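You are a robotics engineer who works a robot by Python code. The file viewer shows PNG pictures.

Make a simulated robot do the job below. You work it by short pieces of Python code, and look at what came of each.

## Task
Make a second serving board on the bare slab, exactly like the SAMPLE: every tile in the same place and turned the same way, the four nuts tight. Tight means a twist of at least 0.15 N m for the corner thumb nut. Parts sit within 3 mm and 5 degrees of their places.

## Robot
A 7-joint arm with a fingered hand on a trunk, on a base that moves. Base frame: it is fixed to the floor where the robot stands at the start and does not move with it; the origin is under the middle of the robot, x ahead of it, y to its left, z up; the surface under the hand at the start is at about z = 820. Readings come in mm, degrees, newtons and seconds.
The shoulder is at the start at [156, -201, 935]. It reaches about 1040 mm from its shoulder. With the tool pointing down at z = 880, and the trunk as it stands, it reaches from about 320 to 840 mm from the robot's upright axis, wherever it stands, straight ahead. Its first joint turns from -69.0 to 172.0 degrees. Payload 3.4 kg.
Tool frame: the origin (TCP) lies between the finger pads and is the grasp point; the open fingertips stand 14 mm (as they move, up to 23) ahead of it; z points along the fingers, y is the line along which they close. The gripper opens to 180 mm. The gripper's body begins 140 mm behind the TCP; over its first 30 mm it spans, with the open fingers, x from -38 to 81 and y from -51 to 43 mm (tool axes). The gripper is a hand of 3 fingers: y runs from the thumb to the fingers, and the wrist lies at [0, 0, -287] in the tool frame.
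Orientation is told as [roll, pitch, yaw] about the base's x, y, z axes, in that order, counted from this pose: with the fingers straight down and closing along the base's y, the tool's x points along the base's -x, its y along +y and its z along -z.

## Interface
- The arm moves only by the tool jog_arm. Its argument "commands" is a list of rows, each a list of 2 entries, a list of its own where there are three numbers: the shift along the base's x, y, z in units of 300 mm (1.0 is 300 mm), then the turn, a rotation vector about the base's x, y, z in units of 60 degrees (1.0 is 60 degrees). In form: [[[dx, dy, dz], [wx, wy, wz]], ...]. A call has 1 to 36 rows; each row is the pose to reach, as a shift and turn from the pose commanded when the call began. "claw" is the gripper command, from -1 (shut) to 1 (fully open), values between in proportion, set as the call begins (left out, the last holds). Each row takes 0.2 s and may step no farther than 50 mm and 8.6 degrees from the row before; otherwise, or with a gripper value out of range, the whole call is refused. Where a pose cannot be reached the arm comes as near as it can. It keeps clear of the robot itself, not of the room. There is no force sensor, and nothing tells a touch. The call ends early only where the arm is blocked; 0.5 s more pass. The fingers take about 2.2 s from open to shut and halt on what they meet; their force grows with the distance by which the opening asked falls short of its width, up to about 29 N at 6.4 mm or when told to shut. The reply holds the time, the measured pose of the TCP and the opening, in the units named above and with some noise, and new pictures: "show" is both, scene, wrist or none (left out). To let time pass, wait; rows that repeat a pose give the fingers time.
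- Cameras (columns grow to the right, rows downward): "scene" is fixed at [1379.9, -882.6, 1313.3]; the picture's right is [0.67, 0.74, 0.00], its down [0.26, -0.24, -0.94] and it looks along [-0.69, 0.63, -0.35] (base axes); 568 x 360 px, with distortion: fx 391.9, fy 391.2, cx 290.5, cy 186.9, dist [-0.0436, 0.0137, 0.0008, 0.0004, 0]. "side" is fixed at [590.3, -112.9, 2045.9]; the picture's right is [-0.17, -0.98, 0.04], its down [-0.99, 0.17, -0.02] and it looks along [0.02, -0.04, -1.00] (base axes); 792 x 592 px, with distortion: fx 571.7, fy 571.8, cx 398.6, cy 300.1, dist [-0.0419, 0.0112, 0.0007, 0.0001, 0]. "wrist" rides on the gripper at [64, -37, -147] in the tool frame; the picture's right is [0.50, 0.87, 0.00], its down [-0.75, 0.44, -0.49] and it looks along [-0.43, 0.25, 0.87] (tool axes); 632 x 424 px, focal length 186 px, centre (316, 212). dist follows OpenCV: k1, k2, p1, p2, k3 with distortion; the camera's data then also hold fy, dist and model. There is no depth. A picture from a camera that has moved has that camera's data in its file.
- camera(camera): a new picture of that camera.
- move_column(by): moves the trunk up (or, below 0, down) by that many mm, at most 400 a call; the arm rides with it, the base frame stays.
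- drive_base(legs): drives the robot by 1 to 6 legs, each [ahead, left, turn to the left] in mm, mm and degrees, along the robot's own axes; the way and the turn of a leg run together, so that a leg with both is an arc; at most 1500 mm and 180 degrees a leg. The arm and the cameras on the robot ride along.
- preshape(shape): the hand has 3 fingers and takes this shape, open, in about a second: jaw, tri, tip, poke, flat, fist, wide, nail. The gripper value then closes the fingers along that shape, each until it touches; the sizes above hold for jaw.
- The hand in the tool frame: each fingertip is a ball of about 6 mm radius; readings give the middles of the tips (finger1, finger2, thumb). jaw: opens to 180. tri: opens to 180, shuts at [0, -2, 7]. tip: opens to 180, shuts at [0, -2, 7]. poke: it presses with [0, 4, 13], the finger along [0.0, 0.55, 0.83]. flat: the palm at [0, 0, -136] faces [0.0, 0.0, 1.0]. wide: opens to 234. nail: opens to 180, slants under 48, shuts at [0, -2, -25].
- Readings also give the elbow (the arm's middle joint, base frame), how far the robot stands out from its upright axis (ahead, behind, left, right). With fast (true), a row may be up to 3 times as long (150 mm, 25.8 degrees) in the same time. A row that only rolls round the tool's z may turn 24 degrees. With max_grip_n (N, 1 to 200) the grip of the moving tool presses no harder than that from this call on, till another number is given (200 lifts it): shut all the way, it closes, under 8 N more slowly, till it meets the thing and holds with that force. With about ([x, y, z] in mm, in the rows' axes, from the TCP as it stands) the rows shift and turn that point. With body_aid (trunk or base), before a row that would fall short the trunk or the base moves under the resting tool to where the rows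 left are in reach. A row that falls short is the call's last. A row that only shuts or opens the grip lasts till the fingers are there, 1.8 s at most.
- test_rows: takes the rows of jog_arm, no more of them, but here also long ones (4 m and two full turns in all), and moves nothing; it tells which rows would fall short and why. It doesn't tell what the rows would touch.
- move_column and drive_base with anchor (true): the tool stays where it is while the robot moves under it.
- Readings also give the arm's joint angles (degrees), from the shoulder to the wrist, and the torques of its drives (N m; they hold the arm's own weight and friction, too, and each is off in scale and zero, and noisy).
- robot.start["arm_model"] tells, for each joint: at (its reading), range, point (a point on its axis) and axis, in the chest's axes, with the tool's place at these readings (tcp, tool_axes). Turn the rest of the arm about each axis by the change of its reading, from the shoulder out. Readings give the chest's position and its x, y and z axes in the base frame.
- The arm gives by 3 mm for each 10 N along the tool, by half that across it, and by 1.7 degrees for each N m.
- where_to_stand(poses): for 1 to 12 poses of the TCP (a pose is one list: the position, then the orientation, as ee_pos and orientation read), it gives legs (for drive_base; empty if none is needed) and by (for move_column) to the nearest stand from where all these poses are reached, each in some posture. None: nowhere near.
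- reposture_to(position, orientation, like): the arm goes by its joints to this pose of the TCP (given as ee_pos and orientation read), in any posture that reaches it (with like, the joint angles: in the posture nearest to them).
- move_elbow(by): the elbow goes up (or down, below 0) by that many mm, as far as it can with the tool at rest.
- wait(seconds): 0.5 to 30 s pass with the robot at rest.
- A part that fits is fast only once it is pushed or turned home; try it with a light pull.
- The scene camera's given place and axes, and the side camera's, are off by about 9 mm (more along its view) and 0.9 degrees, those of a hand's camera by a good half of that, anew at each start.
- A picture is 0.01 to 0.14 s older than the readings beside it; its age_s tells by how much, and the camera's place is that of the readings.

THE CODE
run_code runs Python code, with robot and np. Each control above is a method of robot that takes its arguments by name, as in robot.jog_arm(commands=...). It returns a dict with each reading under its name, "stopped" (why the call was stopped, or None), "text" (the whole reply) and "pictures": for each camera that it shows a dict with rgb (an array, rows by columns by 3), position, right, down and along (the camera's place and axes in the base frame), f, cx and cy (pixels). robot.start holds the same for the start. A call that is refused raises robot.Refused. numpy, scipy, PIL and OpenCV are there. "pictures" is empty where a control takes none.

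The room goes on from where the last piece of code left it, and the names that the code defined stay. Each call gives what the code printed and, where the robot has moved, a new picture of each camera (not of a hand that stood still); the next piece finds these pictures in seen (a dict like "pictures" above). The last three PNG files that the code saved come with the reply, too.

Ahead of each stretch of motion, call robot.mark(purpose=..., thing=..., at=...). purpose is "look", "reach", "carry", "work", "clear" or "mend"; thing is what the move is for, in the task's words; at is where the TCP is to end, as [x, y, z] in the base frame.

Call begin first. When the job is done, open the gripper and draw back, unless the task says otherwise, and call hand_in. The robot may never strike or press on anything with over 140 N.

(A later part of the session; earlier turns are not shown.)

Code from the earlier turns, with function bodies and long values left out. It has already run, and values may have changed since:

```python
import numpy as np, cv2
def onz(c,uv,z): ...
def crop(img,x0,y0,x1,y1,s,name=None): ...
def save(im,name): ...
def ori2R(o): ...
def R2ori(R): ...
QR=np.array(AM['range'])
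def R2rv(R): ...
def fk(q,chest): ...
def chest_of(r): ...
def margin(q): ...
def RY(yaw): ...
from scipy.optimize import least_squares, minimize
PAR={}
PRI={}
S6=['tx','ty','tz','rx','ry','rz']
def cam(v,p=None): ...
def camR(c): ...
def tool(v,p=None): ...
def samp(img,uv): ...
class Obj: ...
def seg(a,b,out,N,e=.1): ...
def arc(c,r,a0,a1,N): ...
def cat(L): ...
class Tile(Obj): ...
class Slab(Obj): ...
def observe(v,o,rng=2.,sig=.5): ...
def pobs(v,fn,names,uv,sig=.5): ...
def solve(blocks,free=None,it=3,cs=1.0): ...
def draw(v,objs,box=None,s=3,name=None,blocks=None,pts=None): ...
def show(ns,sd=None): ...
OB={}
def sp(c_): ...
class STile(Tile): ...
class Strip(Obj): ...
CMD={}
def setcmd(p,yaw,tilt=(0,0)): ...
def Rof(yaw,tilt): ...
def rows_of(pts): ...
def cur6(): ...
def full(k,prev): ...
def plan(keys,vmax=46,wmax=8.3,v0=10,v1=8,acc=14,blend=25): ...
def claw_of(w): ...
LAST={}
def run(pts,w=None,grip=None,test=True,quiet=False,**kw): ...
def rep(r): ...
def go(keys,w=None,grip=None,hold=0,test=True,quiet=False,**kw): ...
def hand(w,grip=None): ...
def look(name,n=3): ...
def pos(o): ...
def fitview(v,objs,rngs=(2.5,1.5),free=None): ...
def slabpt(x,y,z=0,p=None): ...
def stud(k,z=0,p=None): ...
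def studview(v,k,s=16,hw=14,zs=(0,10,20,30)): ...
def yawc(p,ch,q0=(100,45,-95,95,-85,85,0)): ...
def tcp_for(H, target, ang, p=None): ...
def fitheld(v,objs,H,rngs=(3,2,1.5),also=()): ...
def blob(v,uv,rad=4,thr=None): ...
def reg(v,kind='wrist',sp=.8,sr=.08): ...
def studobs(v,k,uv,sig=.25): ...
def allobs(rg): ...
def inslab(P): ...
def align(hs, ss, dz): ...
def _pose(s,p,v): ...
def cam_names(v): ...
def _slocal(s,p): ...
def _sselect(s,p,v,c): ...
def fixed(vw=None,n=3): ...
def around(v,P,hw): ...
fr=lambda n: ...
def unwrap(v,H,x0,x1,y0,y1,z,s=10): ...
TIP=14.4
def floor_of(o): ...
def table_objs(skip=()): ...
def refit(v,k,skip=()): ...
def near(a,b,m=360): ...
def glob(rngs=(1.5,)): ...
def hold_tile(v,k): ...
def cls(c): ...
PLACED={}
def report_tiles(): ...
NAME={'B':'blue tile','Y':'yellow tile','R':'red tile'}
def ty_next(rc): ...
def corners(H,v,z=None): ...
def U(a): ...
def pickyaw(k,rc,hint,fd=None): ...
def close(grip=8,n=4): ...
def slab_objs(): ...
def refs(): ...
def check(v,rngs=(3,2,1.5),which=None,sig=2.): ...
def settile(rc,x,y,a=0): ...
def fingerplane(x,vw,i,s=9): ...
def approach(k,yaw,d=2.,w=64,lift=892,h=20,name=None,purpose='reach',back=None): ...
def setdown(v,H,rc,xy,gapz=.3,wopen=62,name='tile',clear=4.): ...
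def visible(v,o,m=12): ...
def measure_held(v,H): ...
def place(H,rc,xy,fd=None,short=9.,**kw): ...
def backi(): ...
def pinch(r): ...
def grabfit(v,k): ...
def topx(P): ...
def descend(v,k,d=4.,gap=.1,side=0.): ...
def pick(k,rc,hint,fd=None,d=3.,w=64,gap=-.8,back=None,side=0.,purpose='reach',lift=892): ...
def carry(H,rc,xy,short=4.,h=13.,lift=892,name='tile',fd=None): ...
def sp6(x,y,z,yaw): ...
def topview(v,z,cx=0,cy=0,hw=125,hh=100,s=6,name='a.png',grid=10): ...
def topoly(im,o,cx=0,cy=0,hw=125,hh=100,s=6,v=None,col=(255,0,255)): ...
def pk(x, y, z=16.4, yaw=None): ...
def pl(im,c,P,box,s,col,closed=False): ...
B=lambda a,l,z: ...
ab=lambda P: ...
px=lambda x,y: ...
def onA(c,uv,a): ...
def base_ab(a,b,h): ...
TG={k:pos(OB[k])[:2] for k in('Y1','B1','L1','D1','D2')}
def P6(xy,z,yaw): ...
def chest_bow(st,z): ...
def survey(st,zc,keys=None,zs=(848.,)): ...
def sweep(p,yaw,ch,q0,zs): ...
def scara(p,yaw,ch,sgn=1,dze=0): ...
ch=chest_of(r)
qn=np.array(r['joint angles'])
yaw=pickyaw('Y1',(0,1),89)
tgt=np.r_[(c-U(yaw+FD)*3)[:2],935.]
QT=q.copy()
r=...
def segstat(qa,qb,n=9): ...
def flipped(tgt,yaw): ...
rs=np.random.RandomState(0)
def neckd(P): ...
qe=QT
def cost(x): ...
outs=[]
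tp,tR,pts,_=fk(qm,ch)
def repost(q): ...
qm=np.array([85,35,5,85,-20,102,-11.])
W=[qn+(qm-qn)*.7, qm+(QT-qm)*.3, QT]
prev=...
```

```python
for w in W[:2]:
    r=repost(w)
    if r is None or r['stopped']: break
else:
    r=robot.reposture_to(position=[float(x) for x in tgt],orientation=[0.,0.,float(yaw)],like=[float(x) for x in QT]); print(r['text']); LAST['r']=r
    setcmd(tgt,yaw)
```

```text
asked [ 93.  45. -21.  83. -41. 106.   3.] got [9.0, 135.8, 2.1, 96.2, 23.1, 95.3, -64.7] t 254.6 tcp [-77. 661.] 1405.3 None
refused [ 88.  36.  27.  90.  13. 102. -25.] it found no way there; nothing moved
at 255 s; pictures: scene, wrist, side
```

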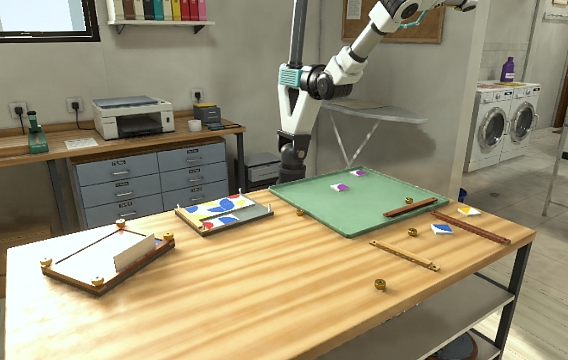

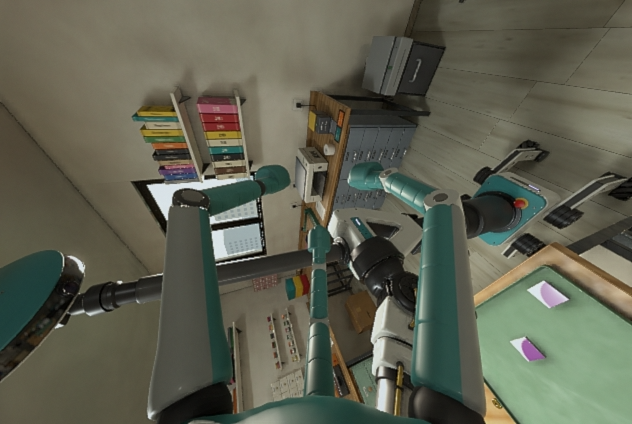

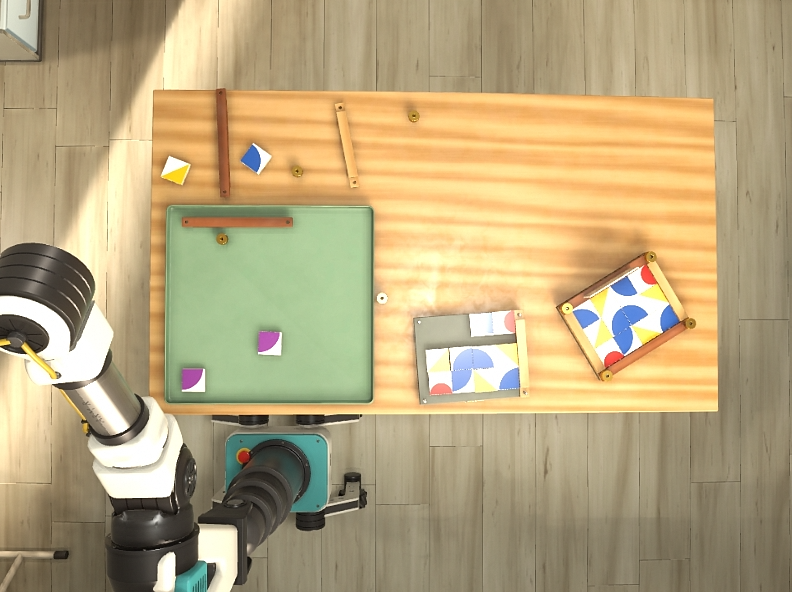

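```python
qn=np.array(LAST['r']['joint angles']); ch=chest_of(LAST['r']); print(qn,LAST['r']['elbow'],LAST['r']['orientation'])
def bestm(p,q0):
    def con(x):
        tp,tR,pts,_=fk(np.r_[x[:6],0],ch); return np.r_[(p-tp)/10,30*tR[:2,2]]
    def ine(x):
        tp,tR,pts,_=fk(np.r_[x[:6],0],ch); return np.r_[x[:6]-QR[:6,0]-x[6],QR[:6,1]-x[:6]-x[6],(pts[3][2]-960)/10,-tR[2,2]*10]
    s=least_squares(lambda x:np.r_[con(x),(x-q0)*.002],q0,max_nfev=60)
    r=minimize(lambda x:-x[6],np.r_[s.x,margin(np.r_[s.x,0]).min()],constraints=[{'type':'eq','fun':con},{'type':'ineq','fun':ine}],method='SLSQP',options={'maxiter':60,'ftol':1e-2})
    return r.x,np.abs(con(r.x)).max()
for k in('Y1','B1','L1','D2','n4','t01','Ll','Df','FL','FR','RR'):
    p=np.array([*TG[k],860.]); res=[]
    for q0 in([0,130,-90,90,0,50],[-40,100,-120,100,70,80],[-55,60,-130,100,90,90],[20,135,-130,100,40,60],[95,130,-90,90,-90,90]):
        x,e=bestm(p,np.array(q0,float))
        if e<.1 and x[6]>-12 and not any(abs(x-y).max()<6 for y in res): res.append(x)
    print(k,' | '.join(str(np.round(x).astype(int)) for x in res))
```

```text
[  9.  135.8   2.1  96.2  23.1  95.3 -64.7] [655.9, 250.6, 1435.9] [-64.9, -25.2, -99.4]
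Y1 [  3 132 -86  90   1  42  15] | [-52 141 -85 101  68  62   6] | [ 89 123 -91  79 -85  85  24] | [ 96 123 -91  79 -90  89  24]
B1 [  14  130 -111   87   12   44   17] | [ -44  125 -100   95   69   65   22] | [   2  129 -110   90   27   45   18] | [ 96 137 -91  73 -90  89  10]
L1 [  59  133 -133   55  -18   62   14] | [ -42   97 -123   72   82   83   24] | [  25  117 -150   67   40   61   -3] | [ 97 141 -91  47 -90  89   6]
D2 [  16  145 -107  116    1   28    2] | [-49 141 -95 126  77  60   6] | [-60 141 -93 126  82  69   6] | [   2  144 -105  121   28   28    3] | [ 96 150 -91 104 -90  89  -3]
n4 [  34  156 -156  119   17   27   -9] | [ -43   97 -126  126   89   84   18]
t01 [ -53   66 -128  104  100  102   13]
Ll [ -50   72 -127  125   96   99   16]
Df [ -57   50 -124  106  103  106    9]
FL [ -54   63 -123  128   97  103   12]
FR [ -60   34 -130   77  116  109    6]
RR [ -59   41 -137   66  121  108    7]
at 255 s; pictures: none, as the robot has not moved
```

```python
r=LAST['r']; Pc=np.array(r['ee_pos']); Rc=ori2R(r['orientation'])
def longrows(keys,Pc=None,Rc=None):
    # keys: [x,y,z,yaw]; rotation vectors unwrapped for continuity
    if Pc is None: Pc=CMD['p']; Rc=Rof(CMD['yaw'],CMD['tilt'])
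    out=[]; prev=np.zeros(3)
    for k in keys:
        w=R2rv(RY(k[3])@Rc.T); n=np.linalg.norm(w)
        if n>1e-6:
            w2=w*(1-2*np.pi/n)
            if np.linalg.norm(w2-prev)<np.linalg.norm(w-prev): w=w2
        prev=w; out.append([[float(x) for x in (np.array(k[:3])-Pc)/300],[float(x) for x in np.degrees(w)/60]])
    return out
def T(k,z,yaw): return [*TG[k],z,yaw]
for chain in([T('Y1',900,89),T('Y1',834,89),T('Y1',892,89),[740,0,892,12],T('t01',892,-65),T('t01',848,-65),T('t01',892,-65),T('B1',892,14),T('B1',834,14),T('B1',892,14),T('t00',892,54),T('t00',848,54)],
             [T('Y1',900,89),[740,0,892,12],T('t01',892,-65),T('FL',892,-60),T('FL',860,-60),T('Df',850,-60),T('FR',860,-60),T('FR',892,-60),T('RR',892,-60),T('RR',860,-60),T('RL',892,-60),T('L1',892,0),T('L1',834,0)]):
    print(robot.test_rows(commands=longrows(chain,Pc,Rc))['text']); print('--')
```

```text
every row is in reach
fingertips at the last pose, as now bent (base frame): [[503.0, -237.0, 842.0], [541.0, -184.0, 842.0], [567.0, -243.0, 842.0]]
--
every row is in reach
fingertips at the last pose, as now bent (base frame): [[923.0, -82.0, 828.0], [988.0, -82.0, 828.0], [956.0, -138.0, 828.0]]
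--
at 255 s; pictures: scene, wrist, side
```

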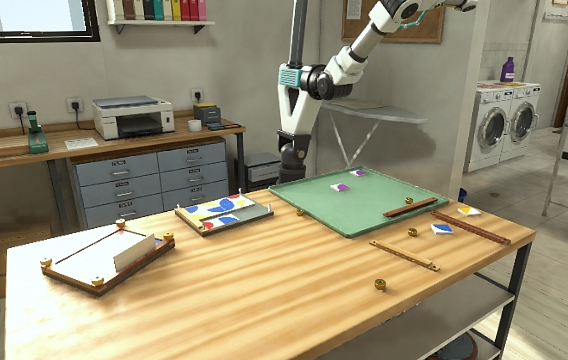

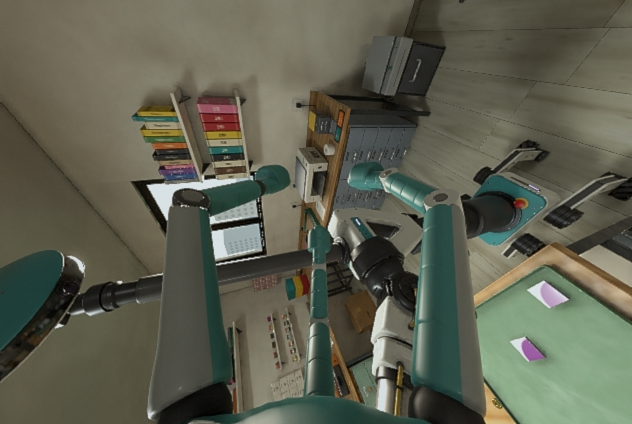

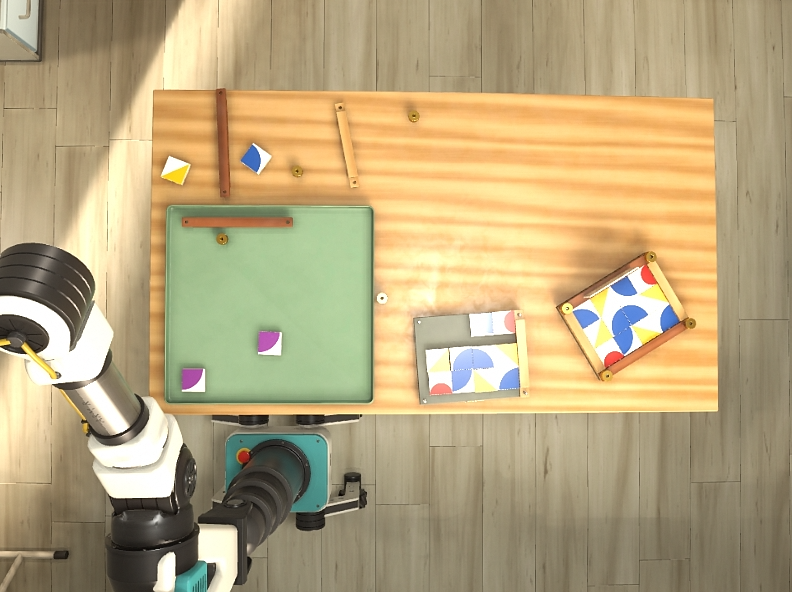

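```python
FD=330.; k='Y1'; yaw=pickyaw('Y1',(0,1),89); c=pos(OB[k])-U(yaw+FD)*3; z=820+TIP+22
w=R2rv(RY(yaw)@Rc.T); print(np.degrees(np.linalg.norm(w)))
A=np.r_[c[:2],925.]; L=np.linalg.norm(A-Pc); n=int(max(L/44,np.degrees(np.linalg.norm(w))/8))+3
st=np.minimum(np.minimum(.3+.3*np.arange(n),.55+.25*np.arange(n)[::-1]),1); u=np.cumsum(st)/st.sum()
rows=[[[float(x) for x in (A-Pc)*t/300],[float(x) for x in np.degrees(w)*t/60]] for t in u]
for zz in(903,883,868,859,z): rows.append([[float(x) for x in (np.r_[c[:2],zz]-Pc)/300],[float(x) for x in np.degrees(w)/60]])
print(len(rows),L/st.sum(),np.degrees(np.linalg.norm(w))/st.sum())
t=robot.test_rows(commands=rows); print(t['text']); assert 'every row' in t['text']
r=robot.jog_arm(commands=rows,claw=claw_of(64)); LAST['r']=r; print(r['text'])
setcmd(np.r_[c[:2],z],yaw); CMD['w']=64; rep(r)
v=look('Y1pre')
for s in S6: PRI[v['name']+'_'+s]=(0,3 if s[0]=='t' else .3)
bl,sd=fitview(v,table_objs(),(5,3,2,1.5)); show([v['name']+'_'+s for s in S6],sd)
draw(v,table_objs(),None,2.5,'a.png',bl);
```

```text
159.64741568332508
27 39.47738471318798 7.922948669147646
every row is in reach
fingertips at the last pose, as now bent (base frame): [[942.0, 235.0, 850.0], [943.0, 300.0, 850.0], [998.0, 267.0, 850.0]]
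t: 261.3
ee_pos: [962.1, 268.2, 857.1]
orientation: [0.3, 0.4, 88.4]
width: 65.2
shape: jaw
fingertips: [[33.8, 18.9, 7.1], [-32.6, 18.5, 7.8], [0.3, -38.4, 7.3]]
joint angles: [50.7, 126.3, -87.0, 82.1, -56.6, 61.8, 29.8]
joint torques: [-5.68, 16.65, 6.25, -3.5, 0.69, -0.03, -0.18]
elbow: [690.9, 84.3, 1302.0]
joints allow a turn about the tool's z of: [220.0, -200.0]
trunk travel left (down, up): [-266.0, 277.0]
robot x, y, heading: [181.6, 265.6, 80.4]
stands out: [274.0, 292.0, 260.0, 866.0]
chest position: [195.7, 290.6, 1158.7]
chest axes: [[0.1668, 0.9803, -0.1058], [-0.9857, 0.1684, 0.007], [0.0247, 0.1031, 0.9944]]
t 261.3 cmd [961.1 267.8 856.4  88.9   0.    0. ] err [1.  0.4 0.7] [-0.39  0.31 -0.55] w 65.2 q [ 51 126 -87  82 -57  62  30] tau [-5.68, 16.65, 6.25, -3.5, 0.69, -0.03, -0.18]
Y1pre88_tx=-0.63(0.11)  Y1pre88_ty=-0.30(0.07)  Y1pre88_tz=-0.49(0.20)  Y1pre88_rx=0.06(0.06)  Y1pre88_ry=0.02(0.03)  Y1pre88_rz=0.08(0.02)
at 261 s; pictures: scene, wrist, side, a.png
```

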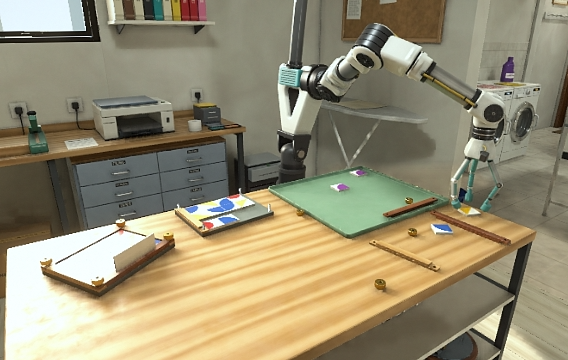

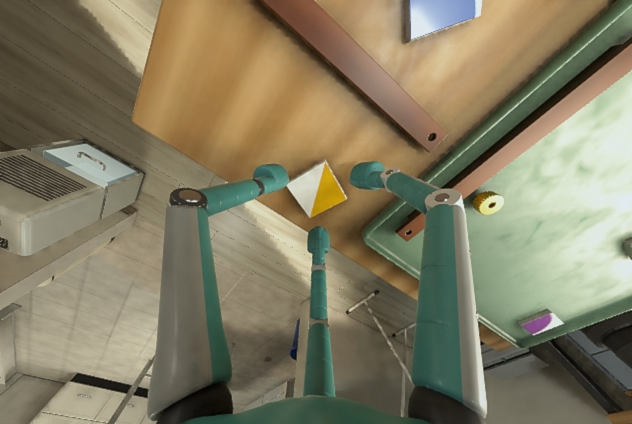

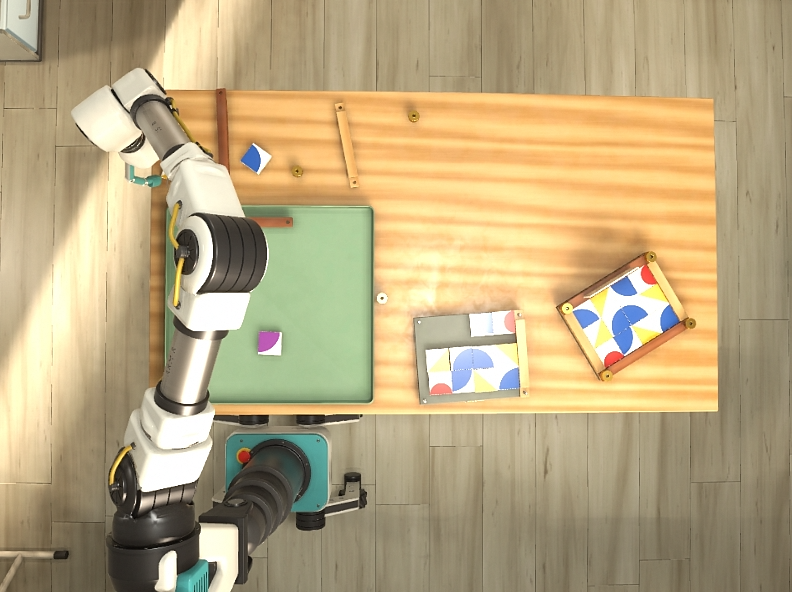

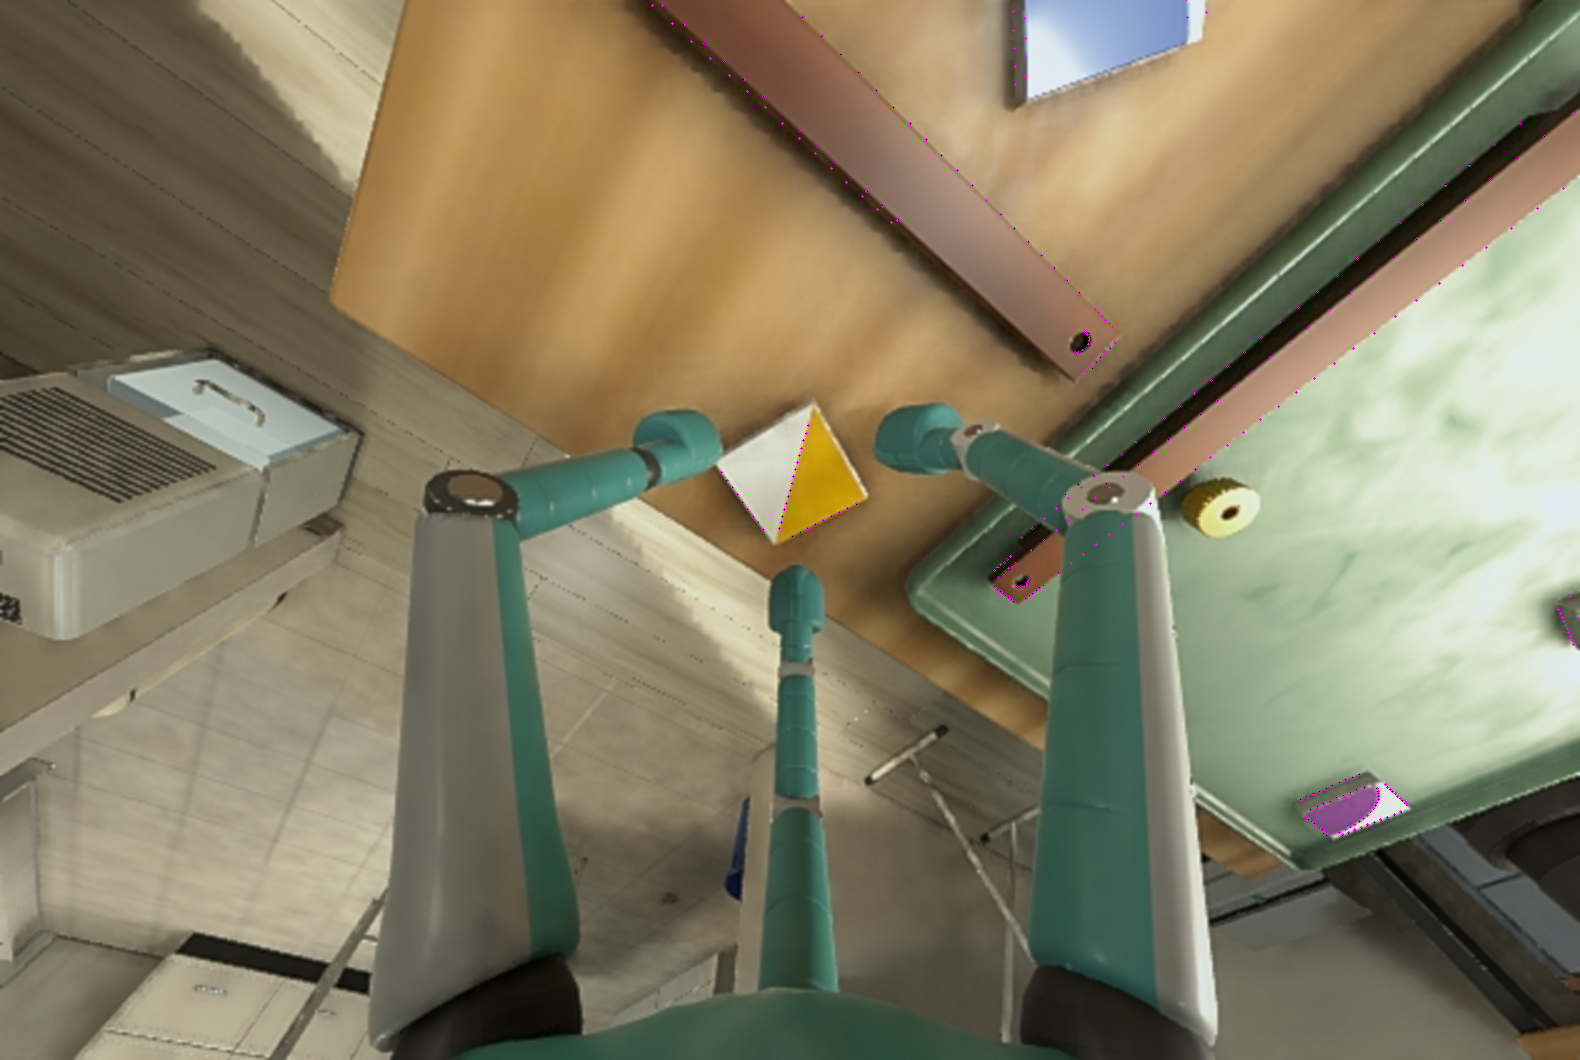

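```python
def sync(v):
    tp,tR=tool(v); ya=near(R2ori(tR)[2],CMD['yaw']); e=np.degrees(R2rv(tR@RY(ya).T)); setcmd(tp,ya,e[:2]); v['cmd']=cur6(); print('sync',cur6().round(2))
bl=refit(v,'Y1'); sync(v)
def grab(v,k,d=3.,gap=-.8,side=0.):
    descend(v,k,d=d,gap=gap,side=side)
    v=look(k+'dn',2); fitview(v,table_objs()); h=tool(v)[0][2]-floor_of(OB[k]); print('height %.2f'%h)
    if h>14.8: run([np.r_[CMD['p']-[0,0,h-14.1],cur6()[3:]]],test=False)
    r=run([cur6()]*4,48-2*d,8,test=False); print(r['fingertips'],np.round(pinch(r),1))
    v=look(k+'gr',2); fitview(v,table_objs([k])); print('grip height %.2f'%(tool(v)[0][2]-floor_of(OB[k])))
    H=grabfit(v,k); pd,rb=pinch(r)
    assert 53<pd<58.3 and 15<rb<32,'grip looks wrong'
    H.k=k; H.o=OB.pop(k); return H
t=robot.test_rows(commands=longrows([T('Y1',834,89),T('Y1',892,89),[740,0,892,12],T('t01',892,-65),T('t01',848,-65)])); print(t['text']); assert 'every row' in t['text']
H=grab(v,'Y1',gap=-.4)
```

```text
tool-cmd [ 1.62 -0.28  1.18] yaw -0.37 moved [0.28 0.31 0.17] sd z 0.36 n 34
sync [ 9.6267e+02  2.6747e+02  8.5758e+02  8.8580e+01 -3.4000e-01  2.3000e-01]
every row is in reach
fingertips at the last pose, as now bent (base frame): [[535.0, -229.0, 840.0], [563.0, -290.0, 841.0], [497.0, -284.0, 841.0]]
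t 262.8 cmd [961.3 268.1 834.   89.1   0.    0. ] err [-1.4  0.2  0.7] [ 0.1  -0.   -0.12] w 65.2 q [ 52 125 -90  83 -57  59  30] tau [-6.15, 16.0, 6.12, -2.99, 0.64, 0.04, -0.14]
height 14.55
t 264.3 cmd [961.3 268.1 834.   89.1   0.    0. ] err [-1.6  0.2  0.6] [ 0.1  -0.   -0.02] w 50.9 q [ 52 125 -90  83 -57  59  30] tau [-4.43, 16.27, 6.0, -3.48, 0.7, -0.01, -0.18]
[[21.4, 13.3, 6.8], [-25.4, 16.9, 6.3], [0.2, -32.0, 6.2]] [55.2 25.2]
grip height 14.38
Y1h_tx=1.77  Y1h_ty=-1.70  Y1h_tz=-14.20  Y1h_rx=0.71  Y1h_ry=-0.24  Y1h_rz=62.30
at 264 s; pictures: scene, wrist, side, g.png
```

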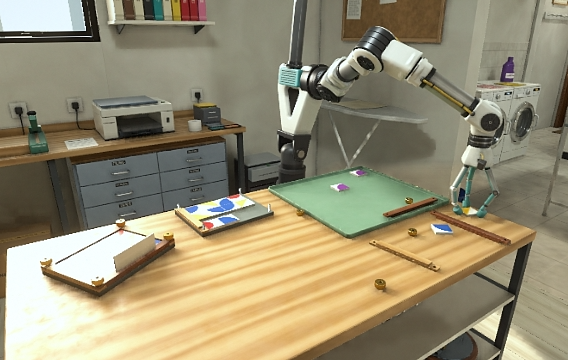

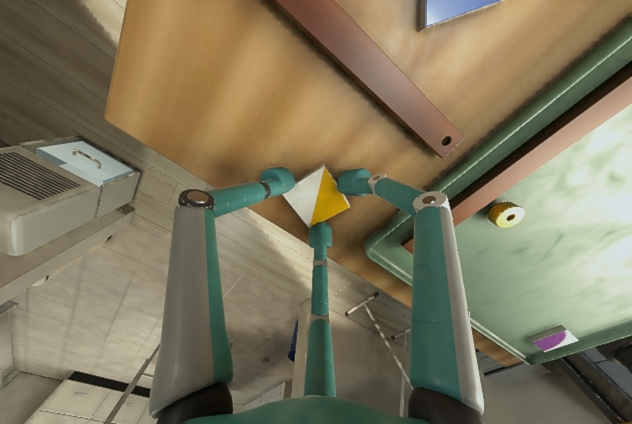

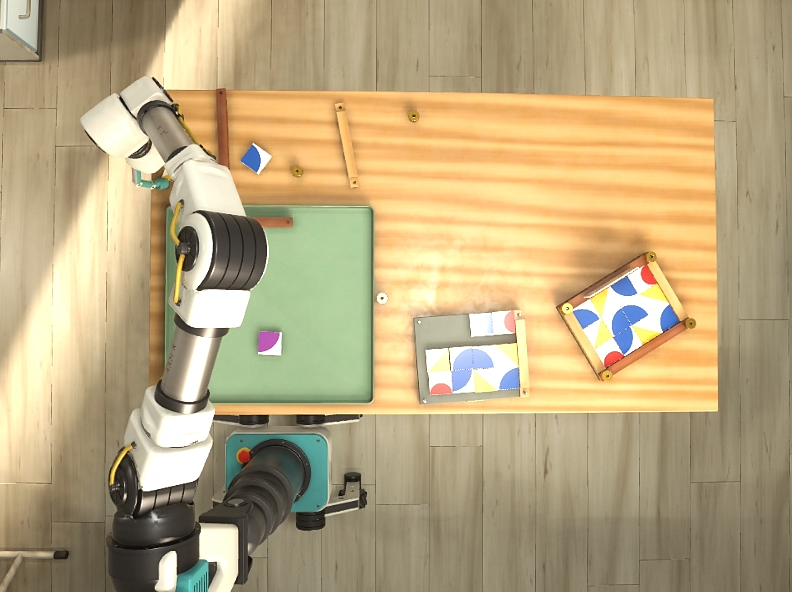

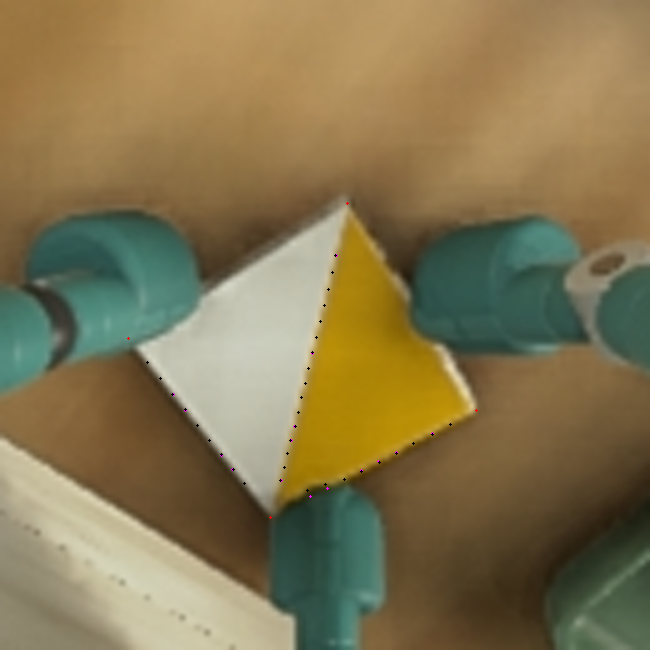

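```python
OFFS=np.array([-.7,0.,0.])
v=carry(H,(0,1),(69.,23.),name=NAME['Y'],short=9.); bl=measure_held(v,H)
draw(v,[H]+slab_objs(),(200,60,440,270),4,'h.png',bl,pts=corners(H,v)); print(LAST['r']['text'])
```

```text
after lift [55.7 25.2]
t 272.4 cmd [ 536.1 -257.1  860.4  -67.8    0.     0. ] err [-2.6 -1.5 -0.1] [-0.35  0.07  0.13] w 41.3 q [ -52   67 -128  107  100  102   23] tau [-24.09, 8.92, -8.69, 3.79, 0.68, 0.04, -0.13]
[[23.0, 12.9, 7.3], [-23.8, 13.1, 7.2], [-0.1, -27.2, 7.0]]
Y1h_tx=1.77  Y1h_ty=-1.70  Y1h_tz=-14.20  Y1h_rx=0.71  Y1h_ry=-0.24  Y1h_rz=62.30
tool-cmd [-2.83 -0.54 -1.01] read [-2.72 -1.58 -0.4 ]
in slab [66.92 31.18 12.  ] ang 0.06
t: 272.4
ee_pos: [533.5, -258.6, 860.3]
orientation: [-0.2, -0.3, -67.7]
width: 41.3
shape: jaw
fingertips: [[23.0, 12.9, 7.3], [-23.8, 13.1, 7.2], [-0.1, -27.2, 7.0]]
joint angles: [-52.2, 66.9, -128.4, 106.7, 99.5, 101.6, 23.4]
joint torques: [-24.09, 8.92, -8.69, 3.79, 0.68, 0.04, -0.13]
elbow: [704.7, 61.5, 1081.3]
joints allow a turn about the tool's z of: [140.0, -190.0]
trunk travel left (down, up): [-266.0, 277.0]
robot x, y, heading: [181.6, 265.5, 80.4]
stands out: [274.0, 502.0, 260.0, 632.0]
chest position: [193.4, 289.9, 1158.9]
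chest axes: [[0.1669, 0.9804, -0.105], [-0.9857, 0.1684, 0.0056], [0.0232, 0.1025, 0.9945]]
at 272 s; pictures: scene, wrist, side, h.png
```

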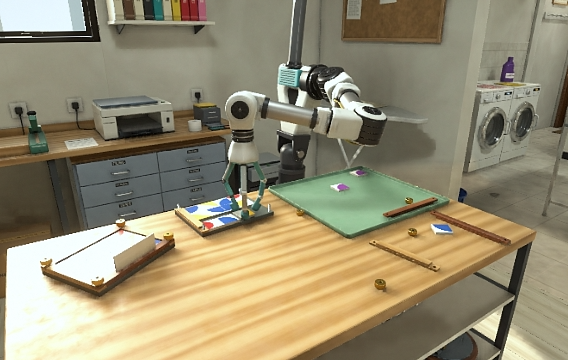

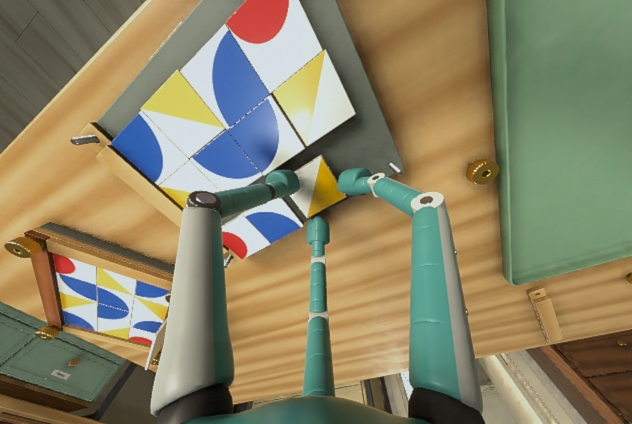

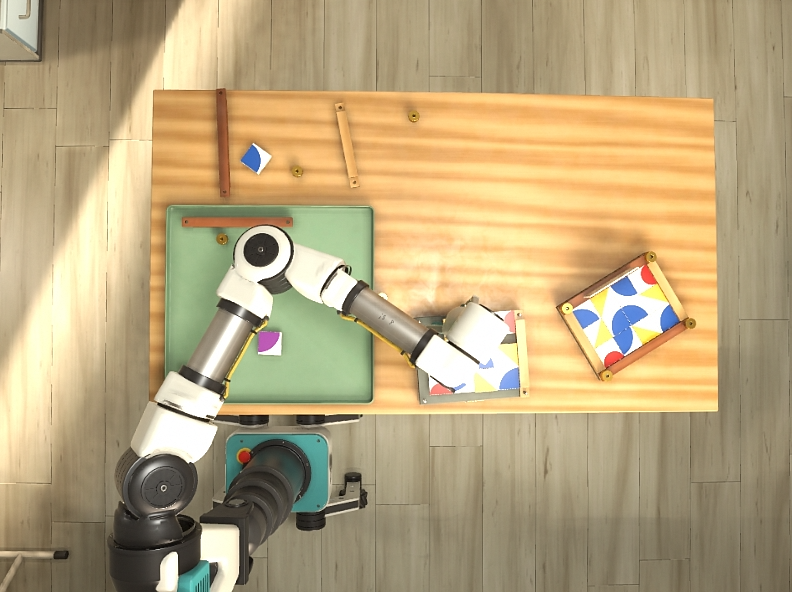

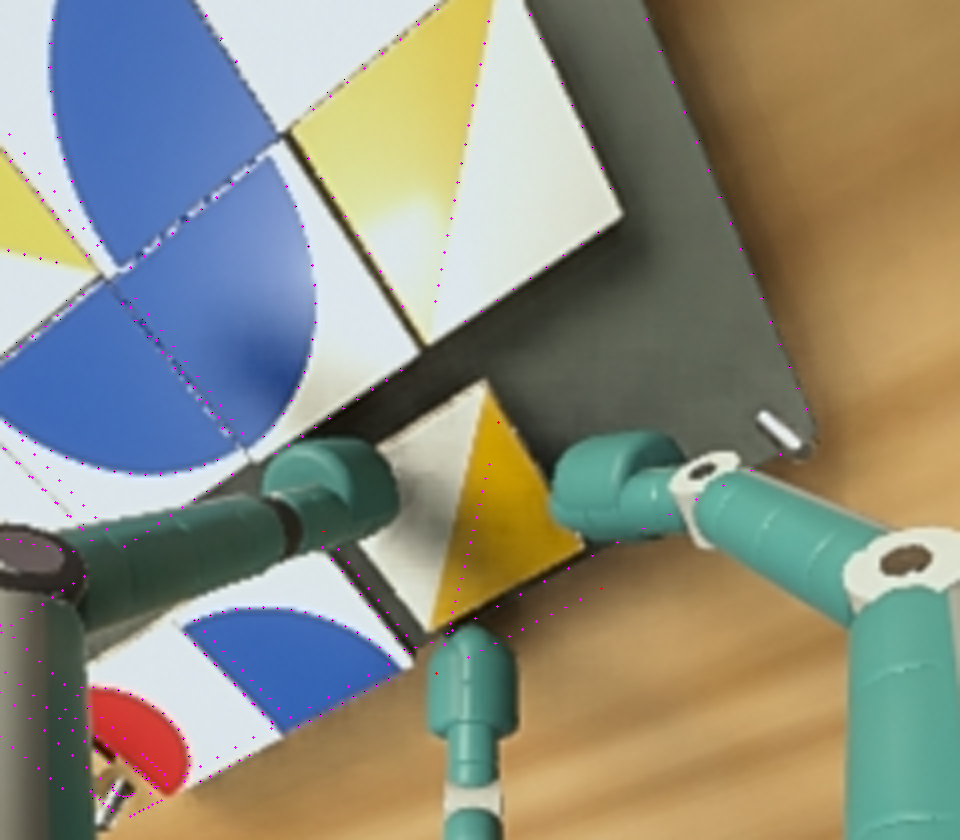

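```python
px=lambda x,y:(200+(x+.5)/4-.5,60+(y+.5)/4-.5)
Cn=inslab(onz(cam(v),[px(486,379),px(585,547),px(431,635)],840.4)); print(Cn.round(1))
cen=(Cn[0]+Cn[2])/2; P=slabpt(*cen[:2])
PLACED[(0,1)]=Tile('T01','Y',P[0],P[1],PAR['slab_a'],['zt','sh'],sig=1)
bl=check(v,(4,3,2,1.5),which=[(0,1),(0,2)])
im=topview(v,7.25,cx=20,name=None)
for o in PLACED.values(): topoly(im,o,cx=20,v=v)
save(im,'p.png')
sv,sc=fixed(v); crop(sc['rgb'],170,175,290,245,12,'b.png');
```

```text
[[36.2 56.3  7.2]
 [85.  55.6  7.2]
 [86.2  7.9  7.2]]
tool-cmd [-2.84 -0.54 -1.03] height 26.17
(2, 3) [-48.53 -73.14] -0.49 | (2, 2) [-49.97 -24.74] -0.10 | (2, 1) [-48.45  22.91] 0.05 | (2, 0) [-48.36  71.47] -0.13 | (1, 3) [ -0.99 -73.05] -0.02 | (1, 2) [ -1.45 -25.5 ] -0.26 | (1, 1) [ 0.3  23.21] -0.29 | (1, 0) [-0.61 73.15] -0.20 | (0, 3) [ 68.76 -72.64] 0.41 | (0, 2) [ 67.73 -24.75] 0.14 | (0, 1) [61.23 31.39] -0.19 |
at 272 s; pictures: p.png, b.png
```

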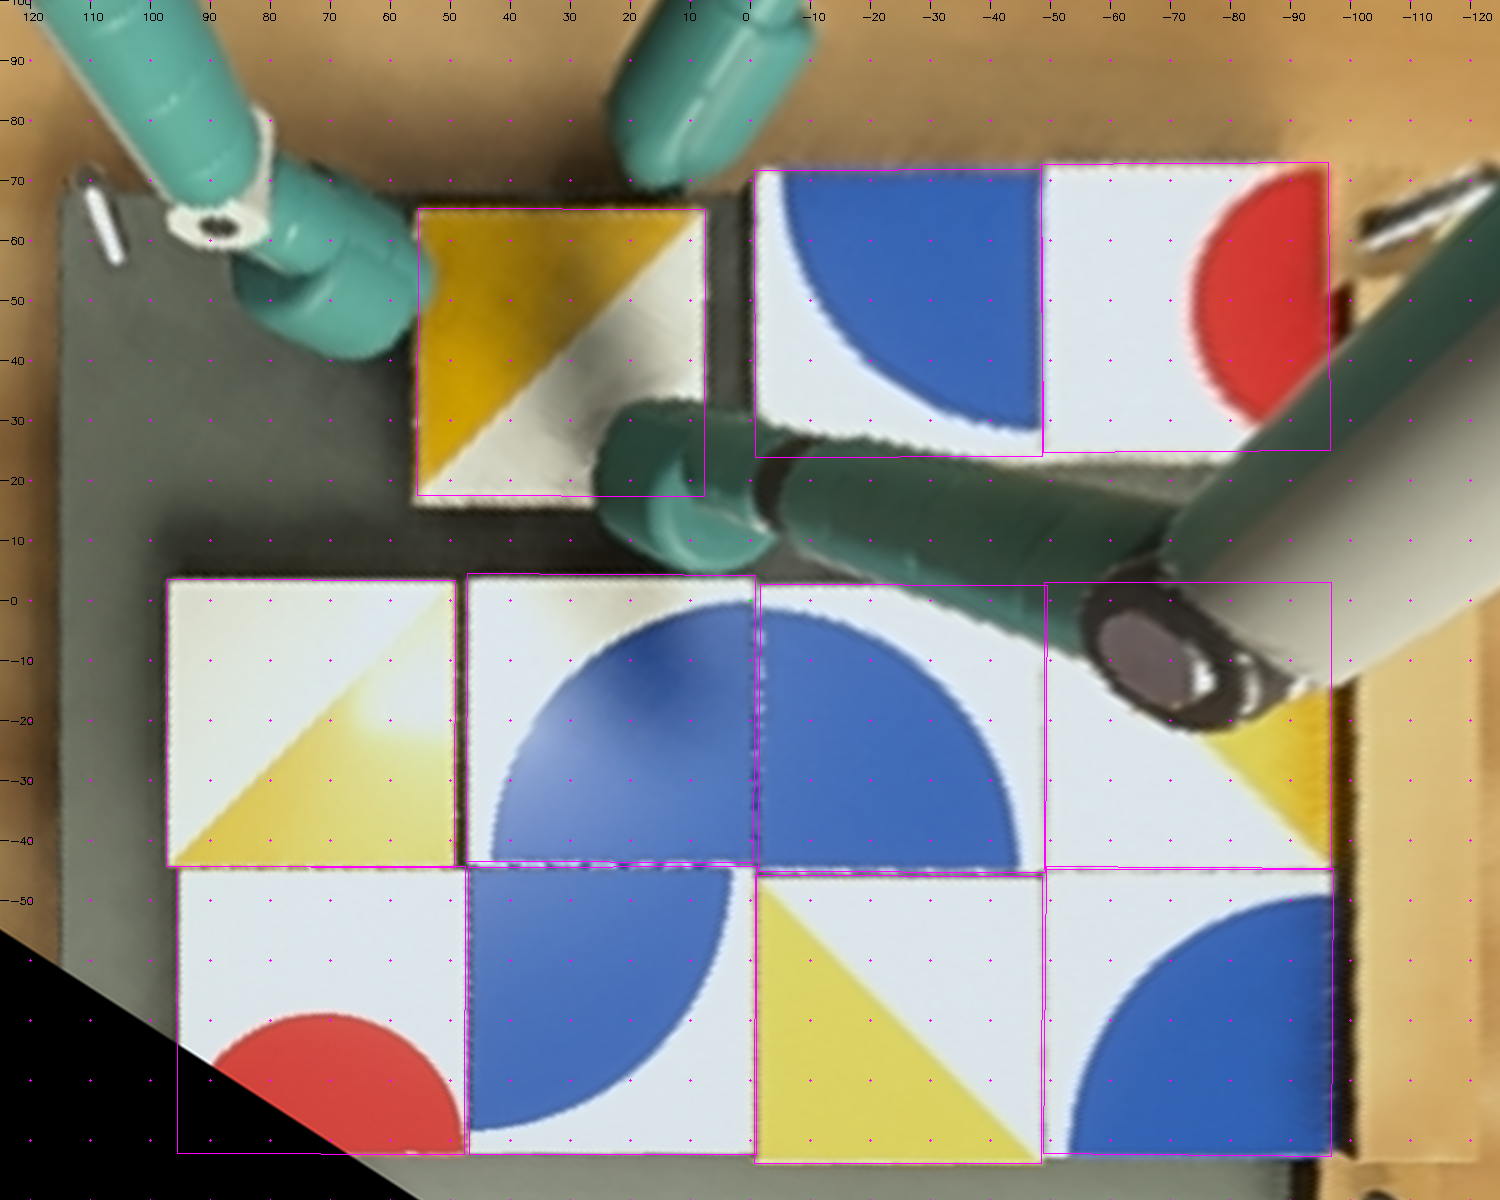

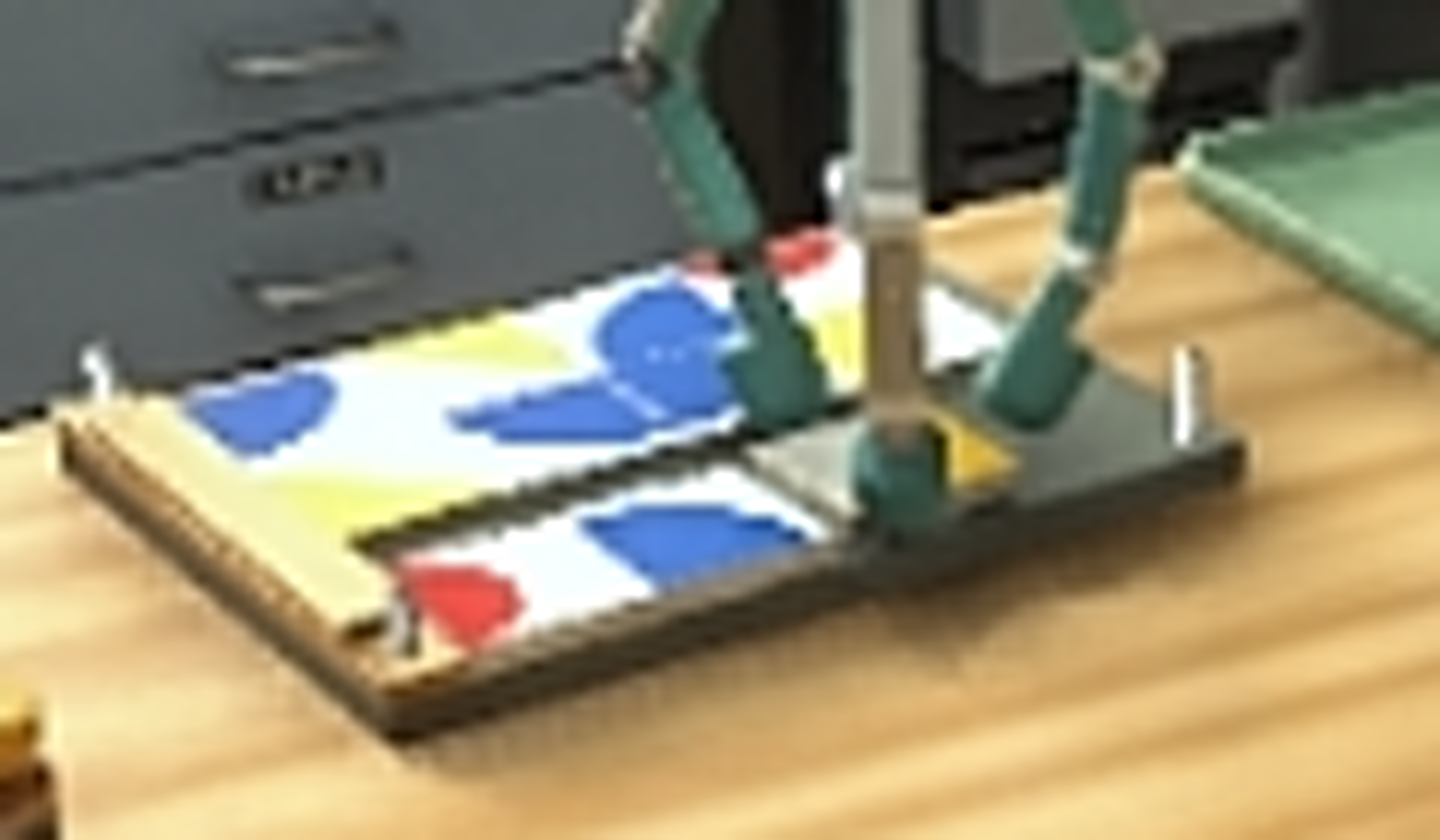

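```python
CMD['p']=CMD['p']+[-1.8,0,0]; OFFS=np.array([-.8,-.4,-.9])
FD=210.; k='B1'; yaw=pickyaw(k,(0,0),14); print(yaw)
v=approach(k,yaw,d=3.,w=64,name=NAME['B']); bl=refit(v,k)
draw(v,table_objs(),(130,40,510,330),4,'a.png',bl);
```

```text
13.831128268704632
t 276.8 cmd [961.   99.2 854.4  13.8   0.    0. ] err [-0.1  0.4 -0.7] [-0.27 -0.17  0.27] w 63.9 q [-44 126 -99  97  70  64   8] tau [3.87, 14.33, -7.76, -2.81, 0.72, 0.1, -0.27]
tool-cmd [ 0.31 -0.14 -0.94] yaw 0.12 moved [ 0.29 -0.23  0.26] sd z 0.06 n 44
at 277 s; pictures: scene, wrist, side, a.png
```

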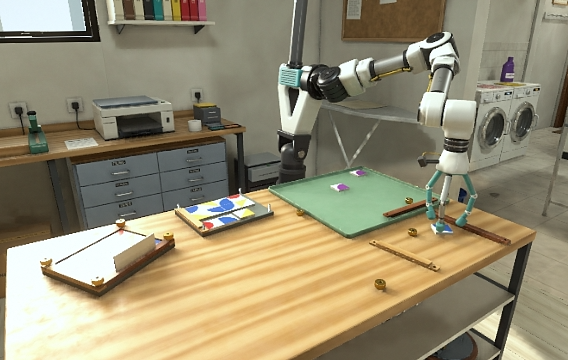

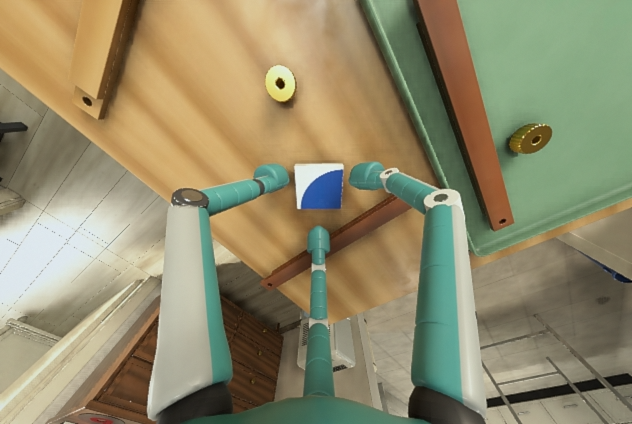

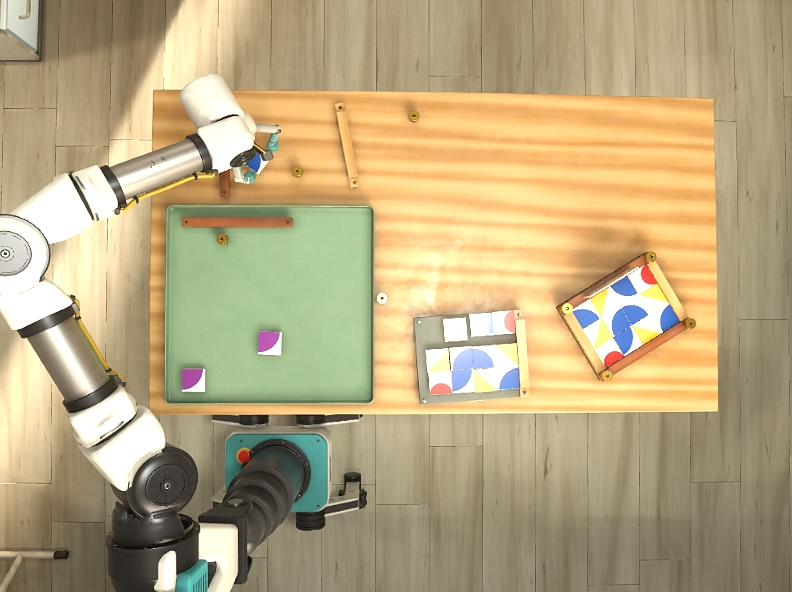

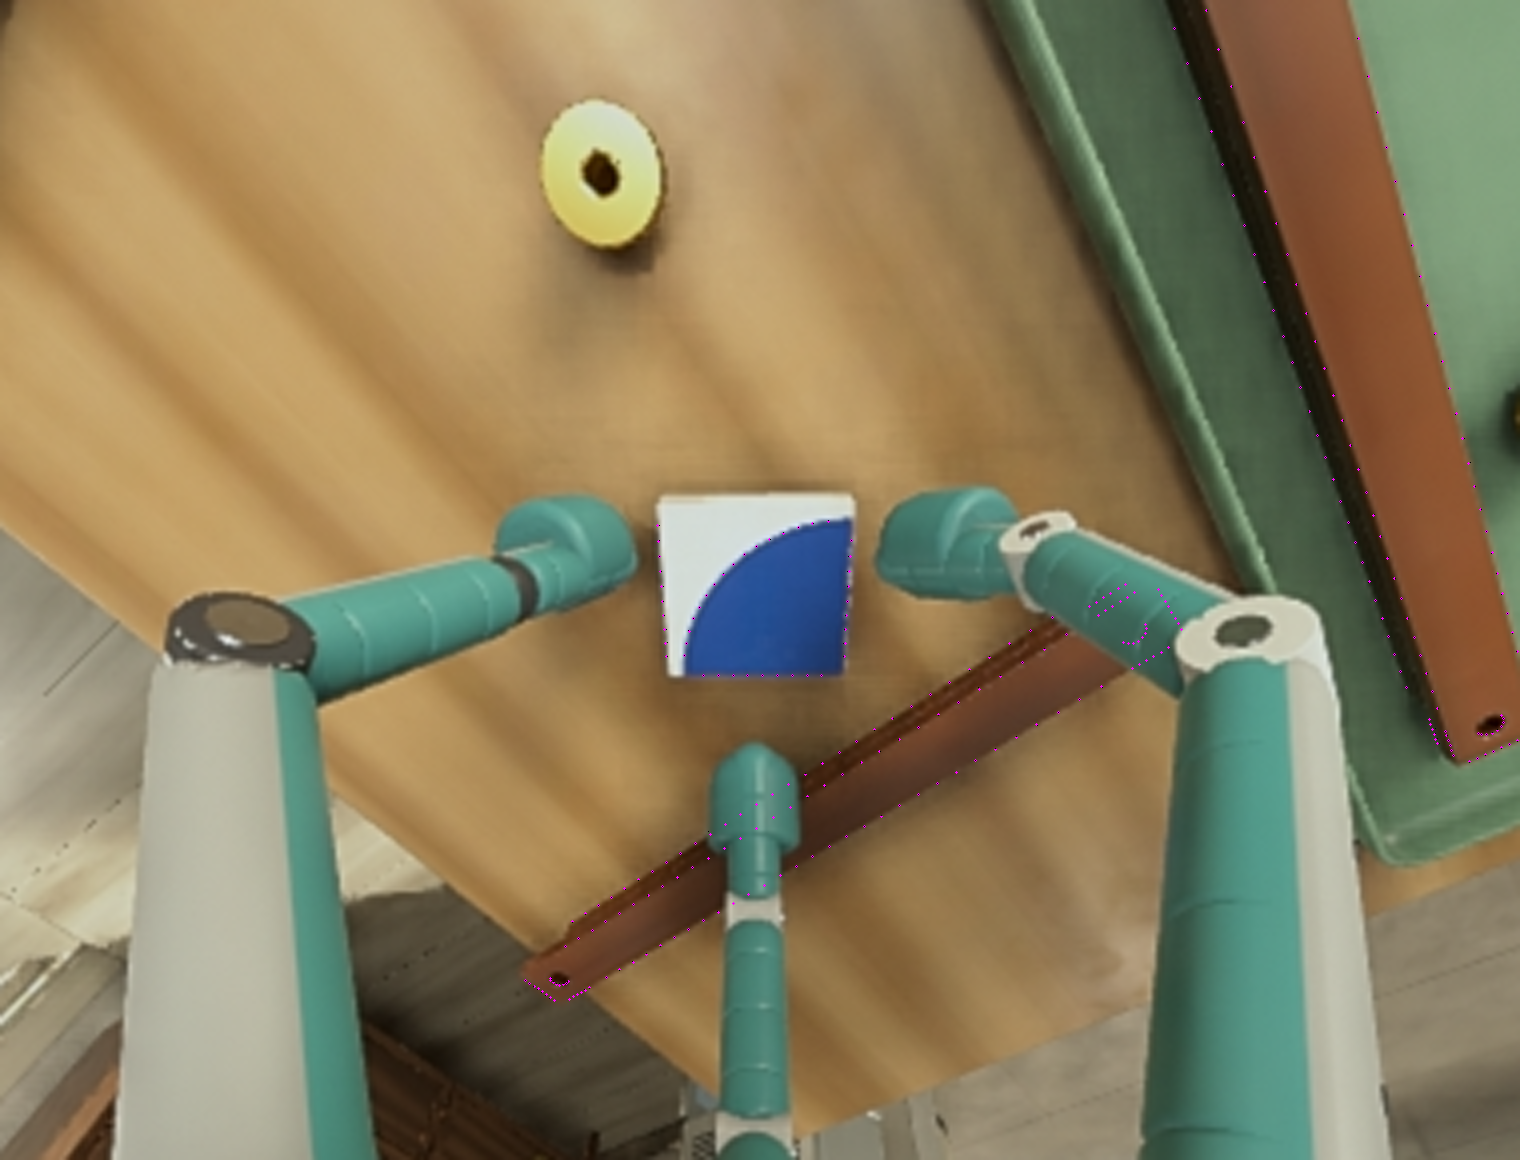

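```python
def grab(v,k,d=3.,gap=-.8,side=0.):
    descend(v,k,d=d,gap=gap,side=side)
    v=look(k+'dn',2); fitview(v,table_objs()); h=tool(v)[0][2]-floor_of(OB[k]); print('height %.2f'%h)
    if h>14.15: run([np.r_[CMD['p']-[0,0,h-13.6],cur6()[3:]]],test=False)
    r=run([cur6()]*4,48-2*d,8,test=False); print(r['fingertips'],np.round(pinch(r),1))
    v=look(k+'gr',2); fitview(v,table_objs([k])); print('grip height %.2f'%(tool(v)[0][2]-floor_of(OB[k])))
    H=grabfit(v,k); pd,rb=pinch(r)
    assert 53<pd<58.3 and 15<rb<32,'grip looks wrong'
    H.k=k; H.o=OB.pop(k); return H
H=grab(v,'B1',gap=-.8)
```

```text
t 278.1 cmd [961.2  99.1 833.8  14.    0.    0. ] err [1.2 0.1 0.7] [-0.27 -0.17  0.1 ] w 64.0 q [-44 124 -97  97  70  62   7] tau [4.17, 14.19, -6.39, -2.41, 0.61, -0.02, -0.16]
height 14.53
t 278.3 cmd [961.2  99.1 832.9  14.    0.    0. ] err [1.3 0.2 1.5] [-0.27 -0.17 -0.  ] w 64.0 q [-44 124 -97  96  70  62   8] tau [3.88, 13.75, -6.25, -2.78, 0.56, 0.09, -0.12]
t 279.7 cmd [961.2  99.1 832.9  14.    0.    0. ] err [-0.5  1.1  1. ] [-0.32  0.02  0.1 ] w 51.2 q [-44 124 -97  96  70  62   8] tau [3.24, 13.71, -6.21, -3.12, 0.89, -0.18, -0.19]
[[28.9, 16.5, 6.0], [-23.5, 14.2, 6.2], [-0.4, -31.2, 6.7]] [56.  27.5]
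grip height 13.72
B1h_tx=-2.37  B1h_ty=-0.09  B1h_tz=-13.84  B1h_rx=-0.51  B1h_ry=-0.29  B1h_rz=29.30
at 280 s; pictures: scene, wrist, side, g.png
```

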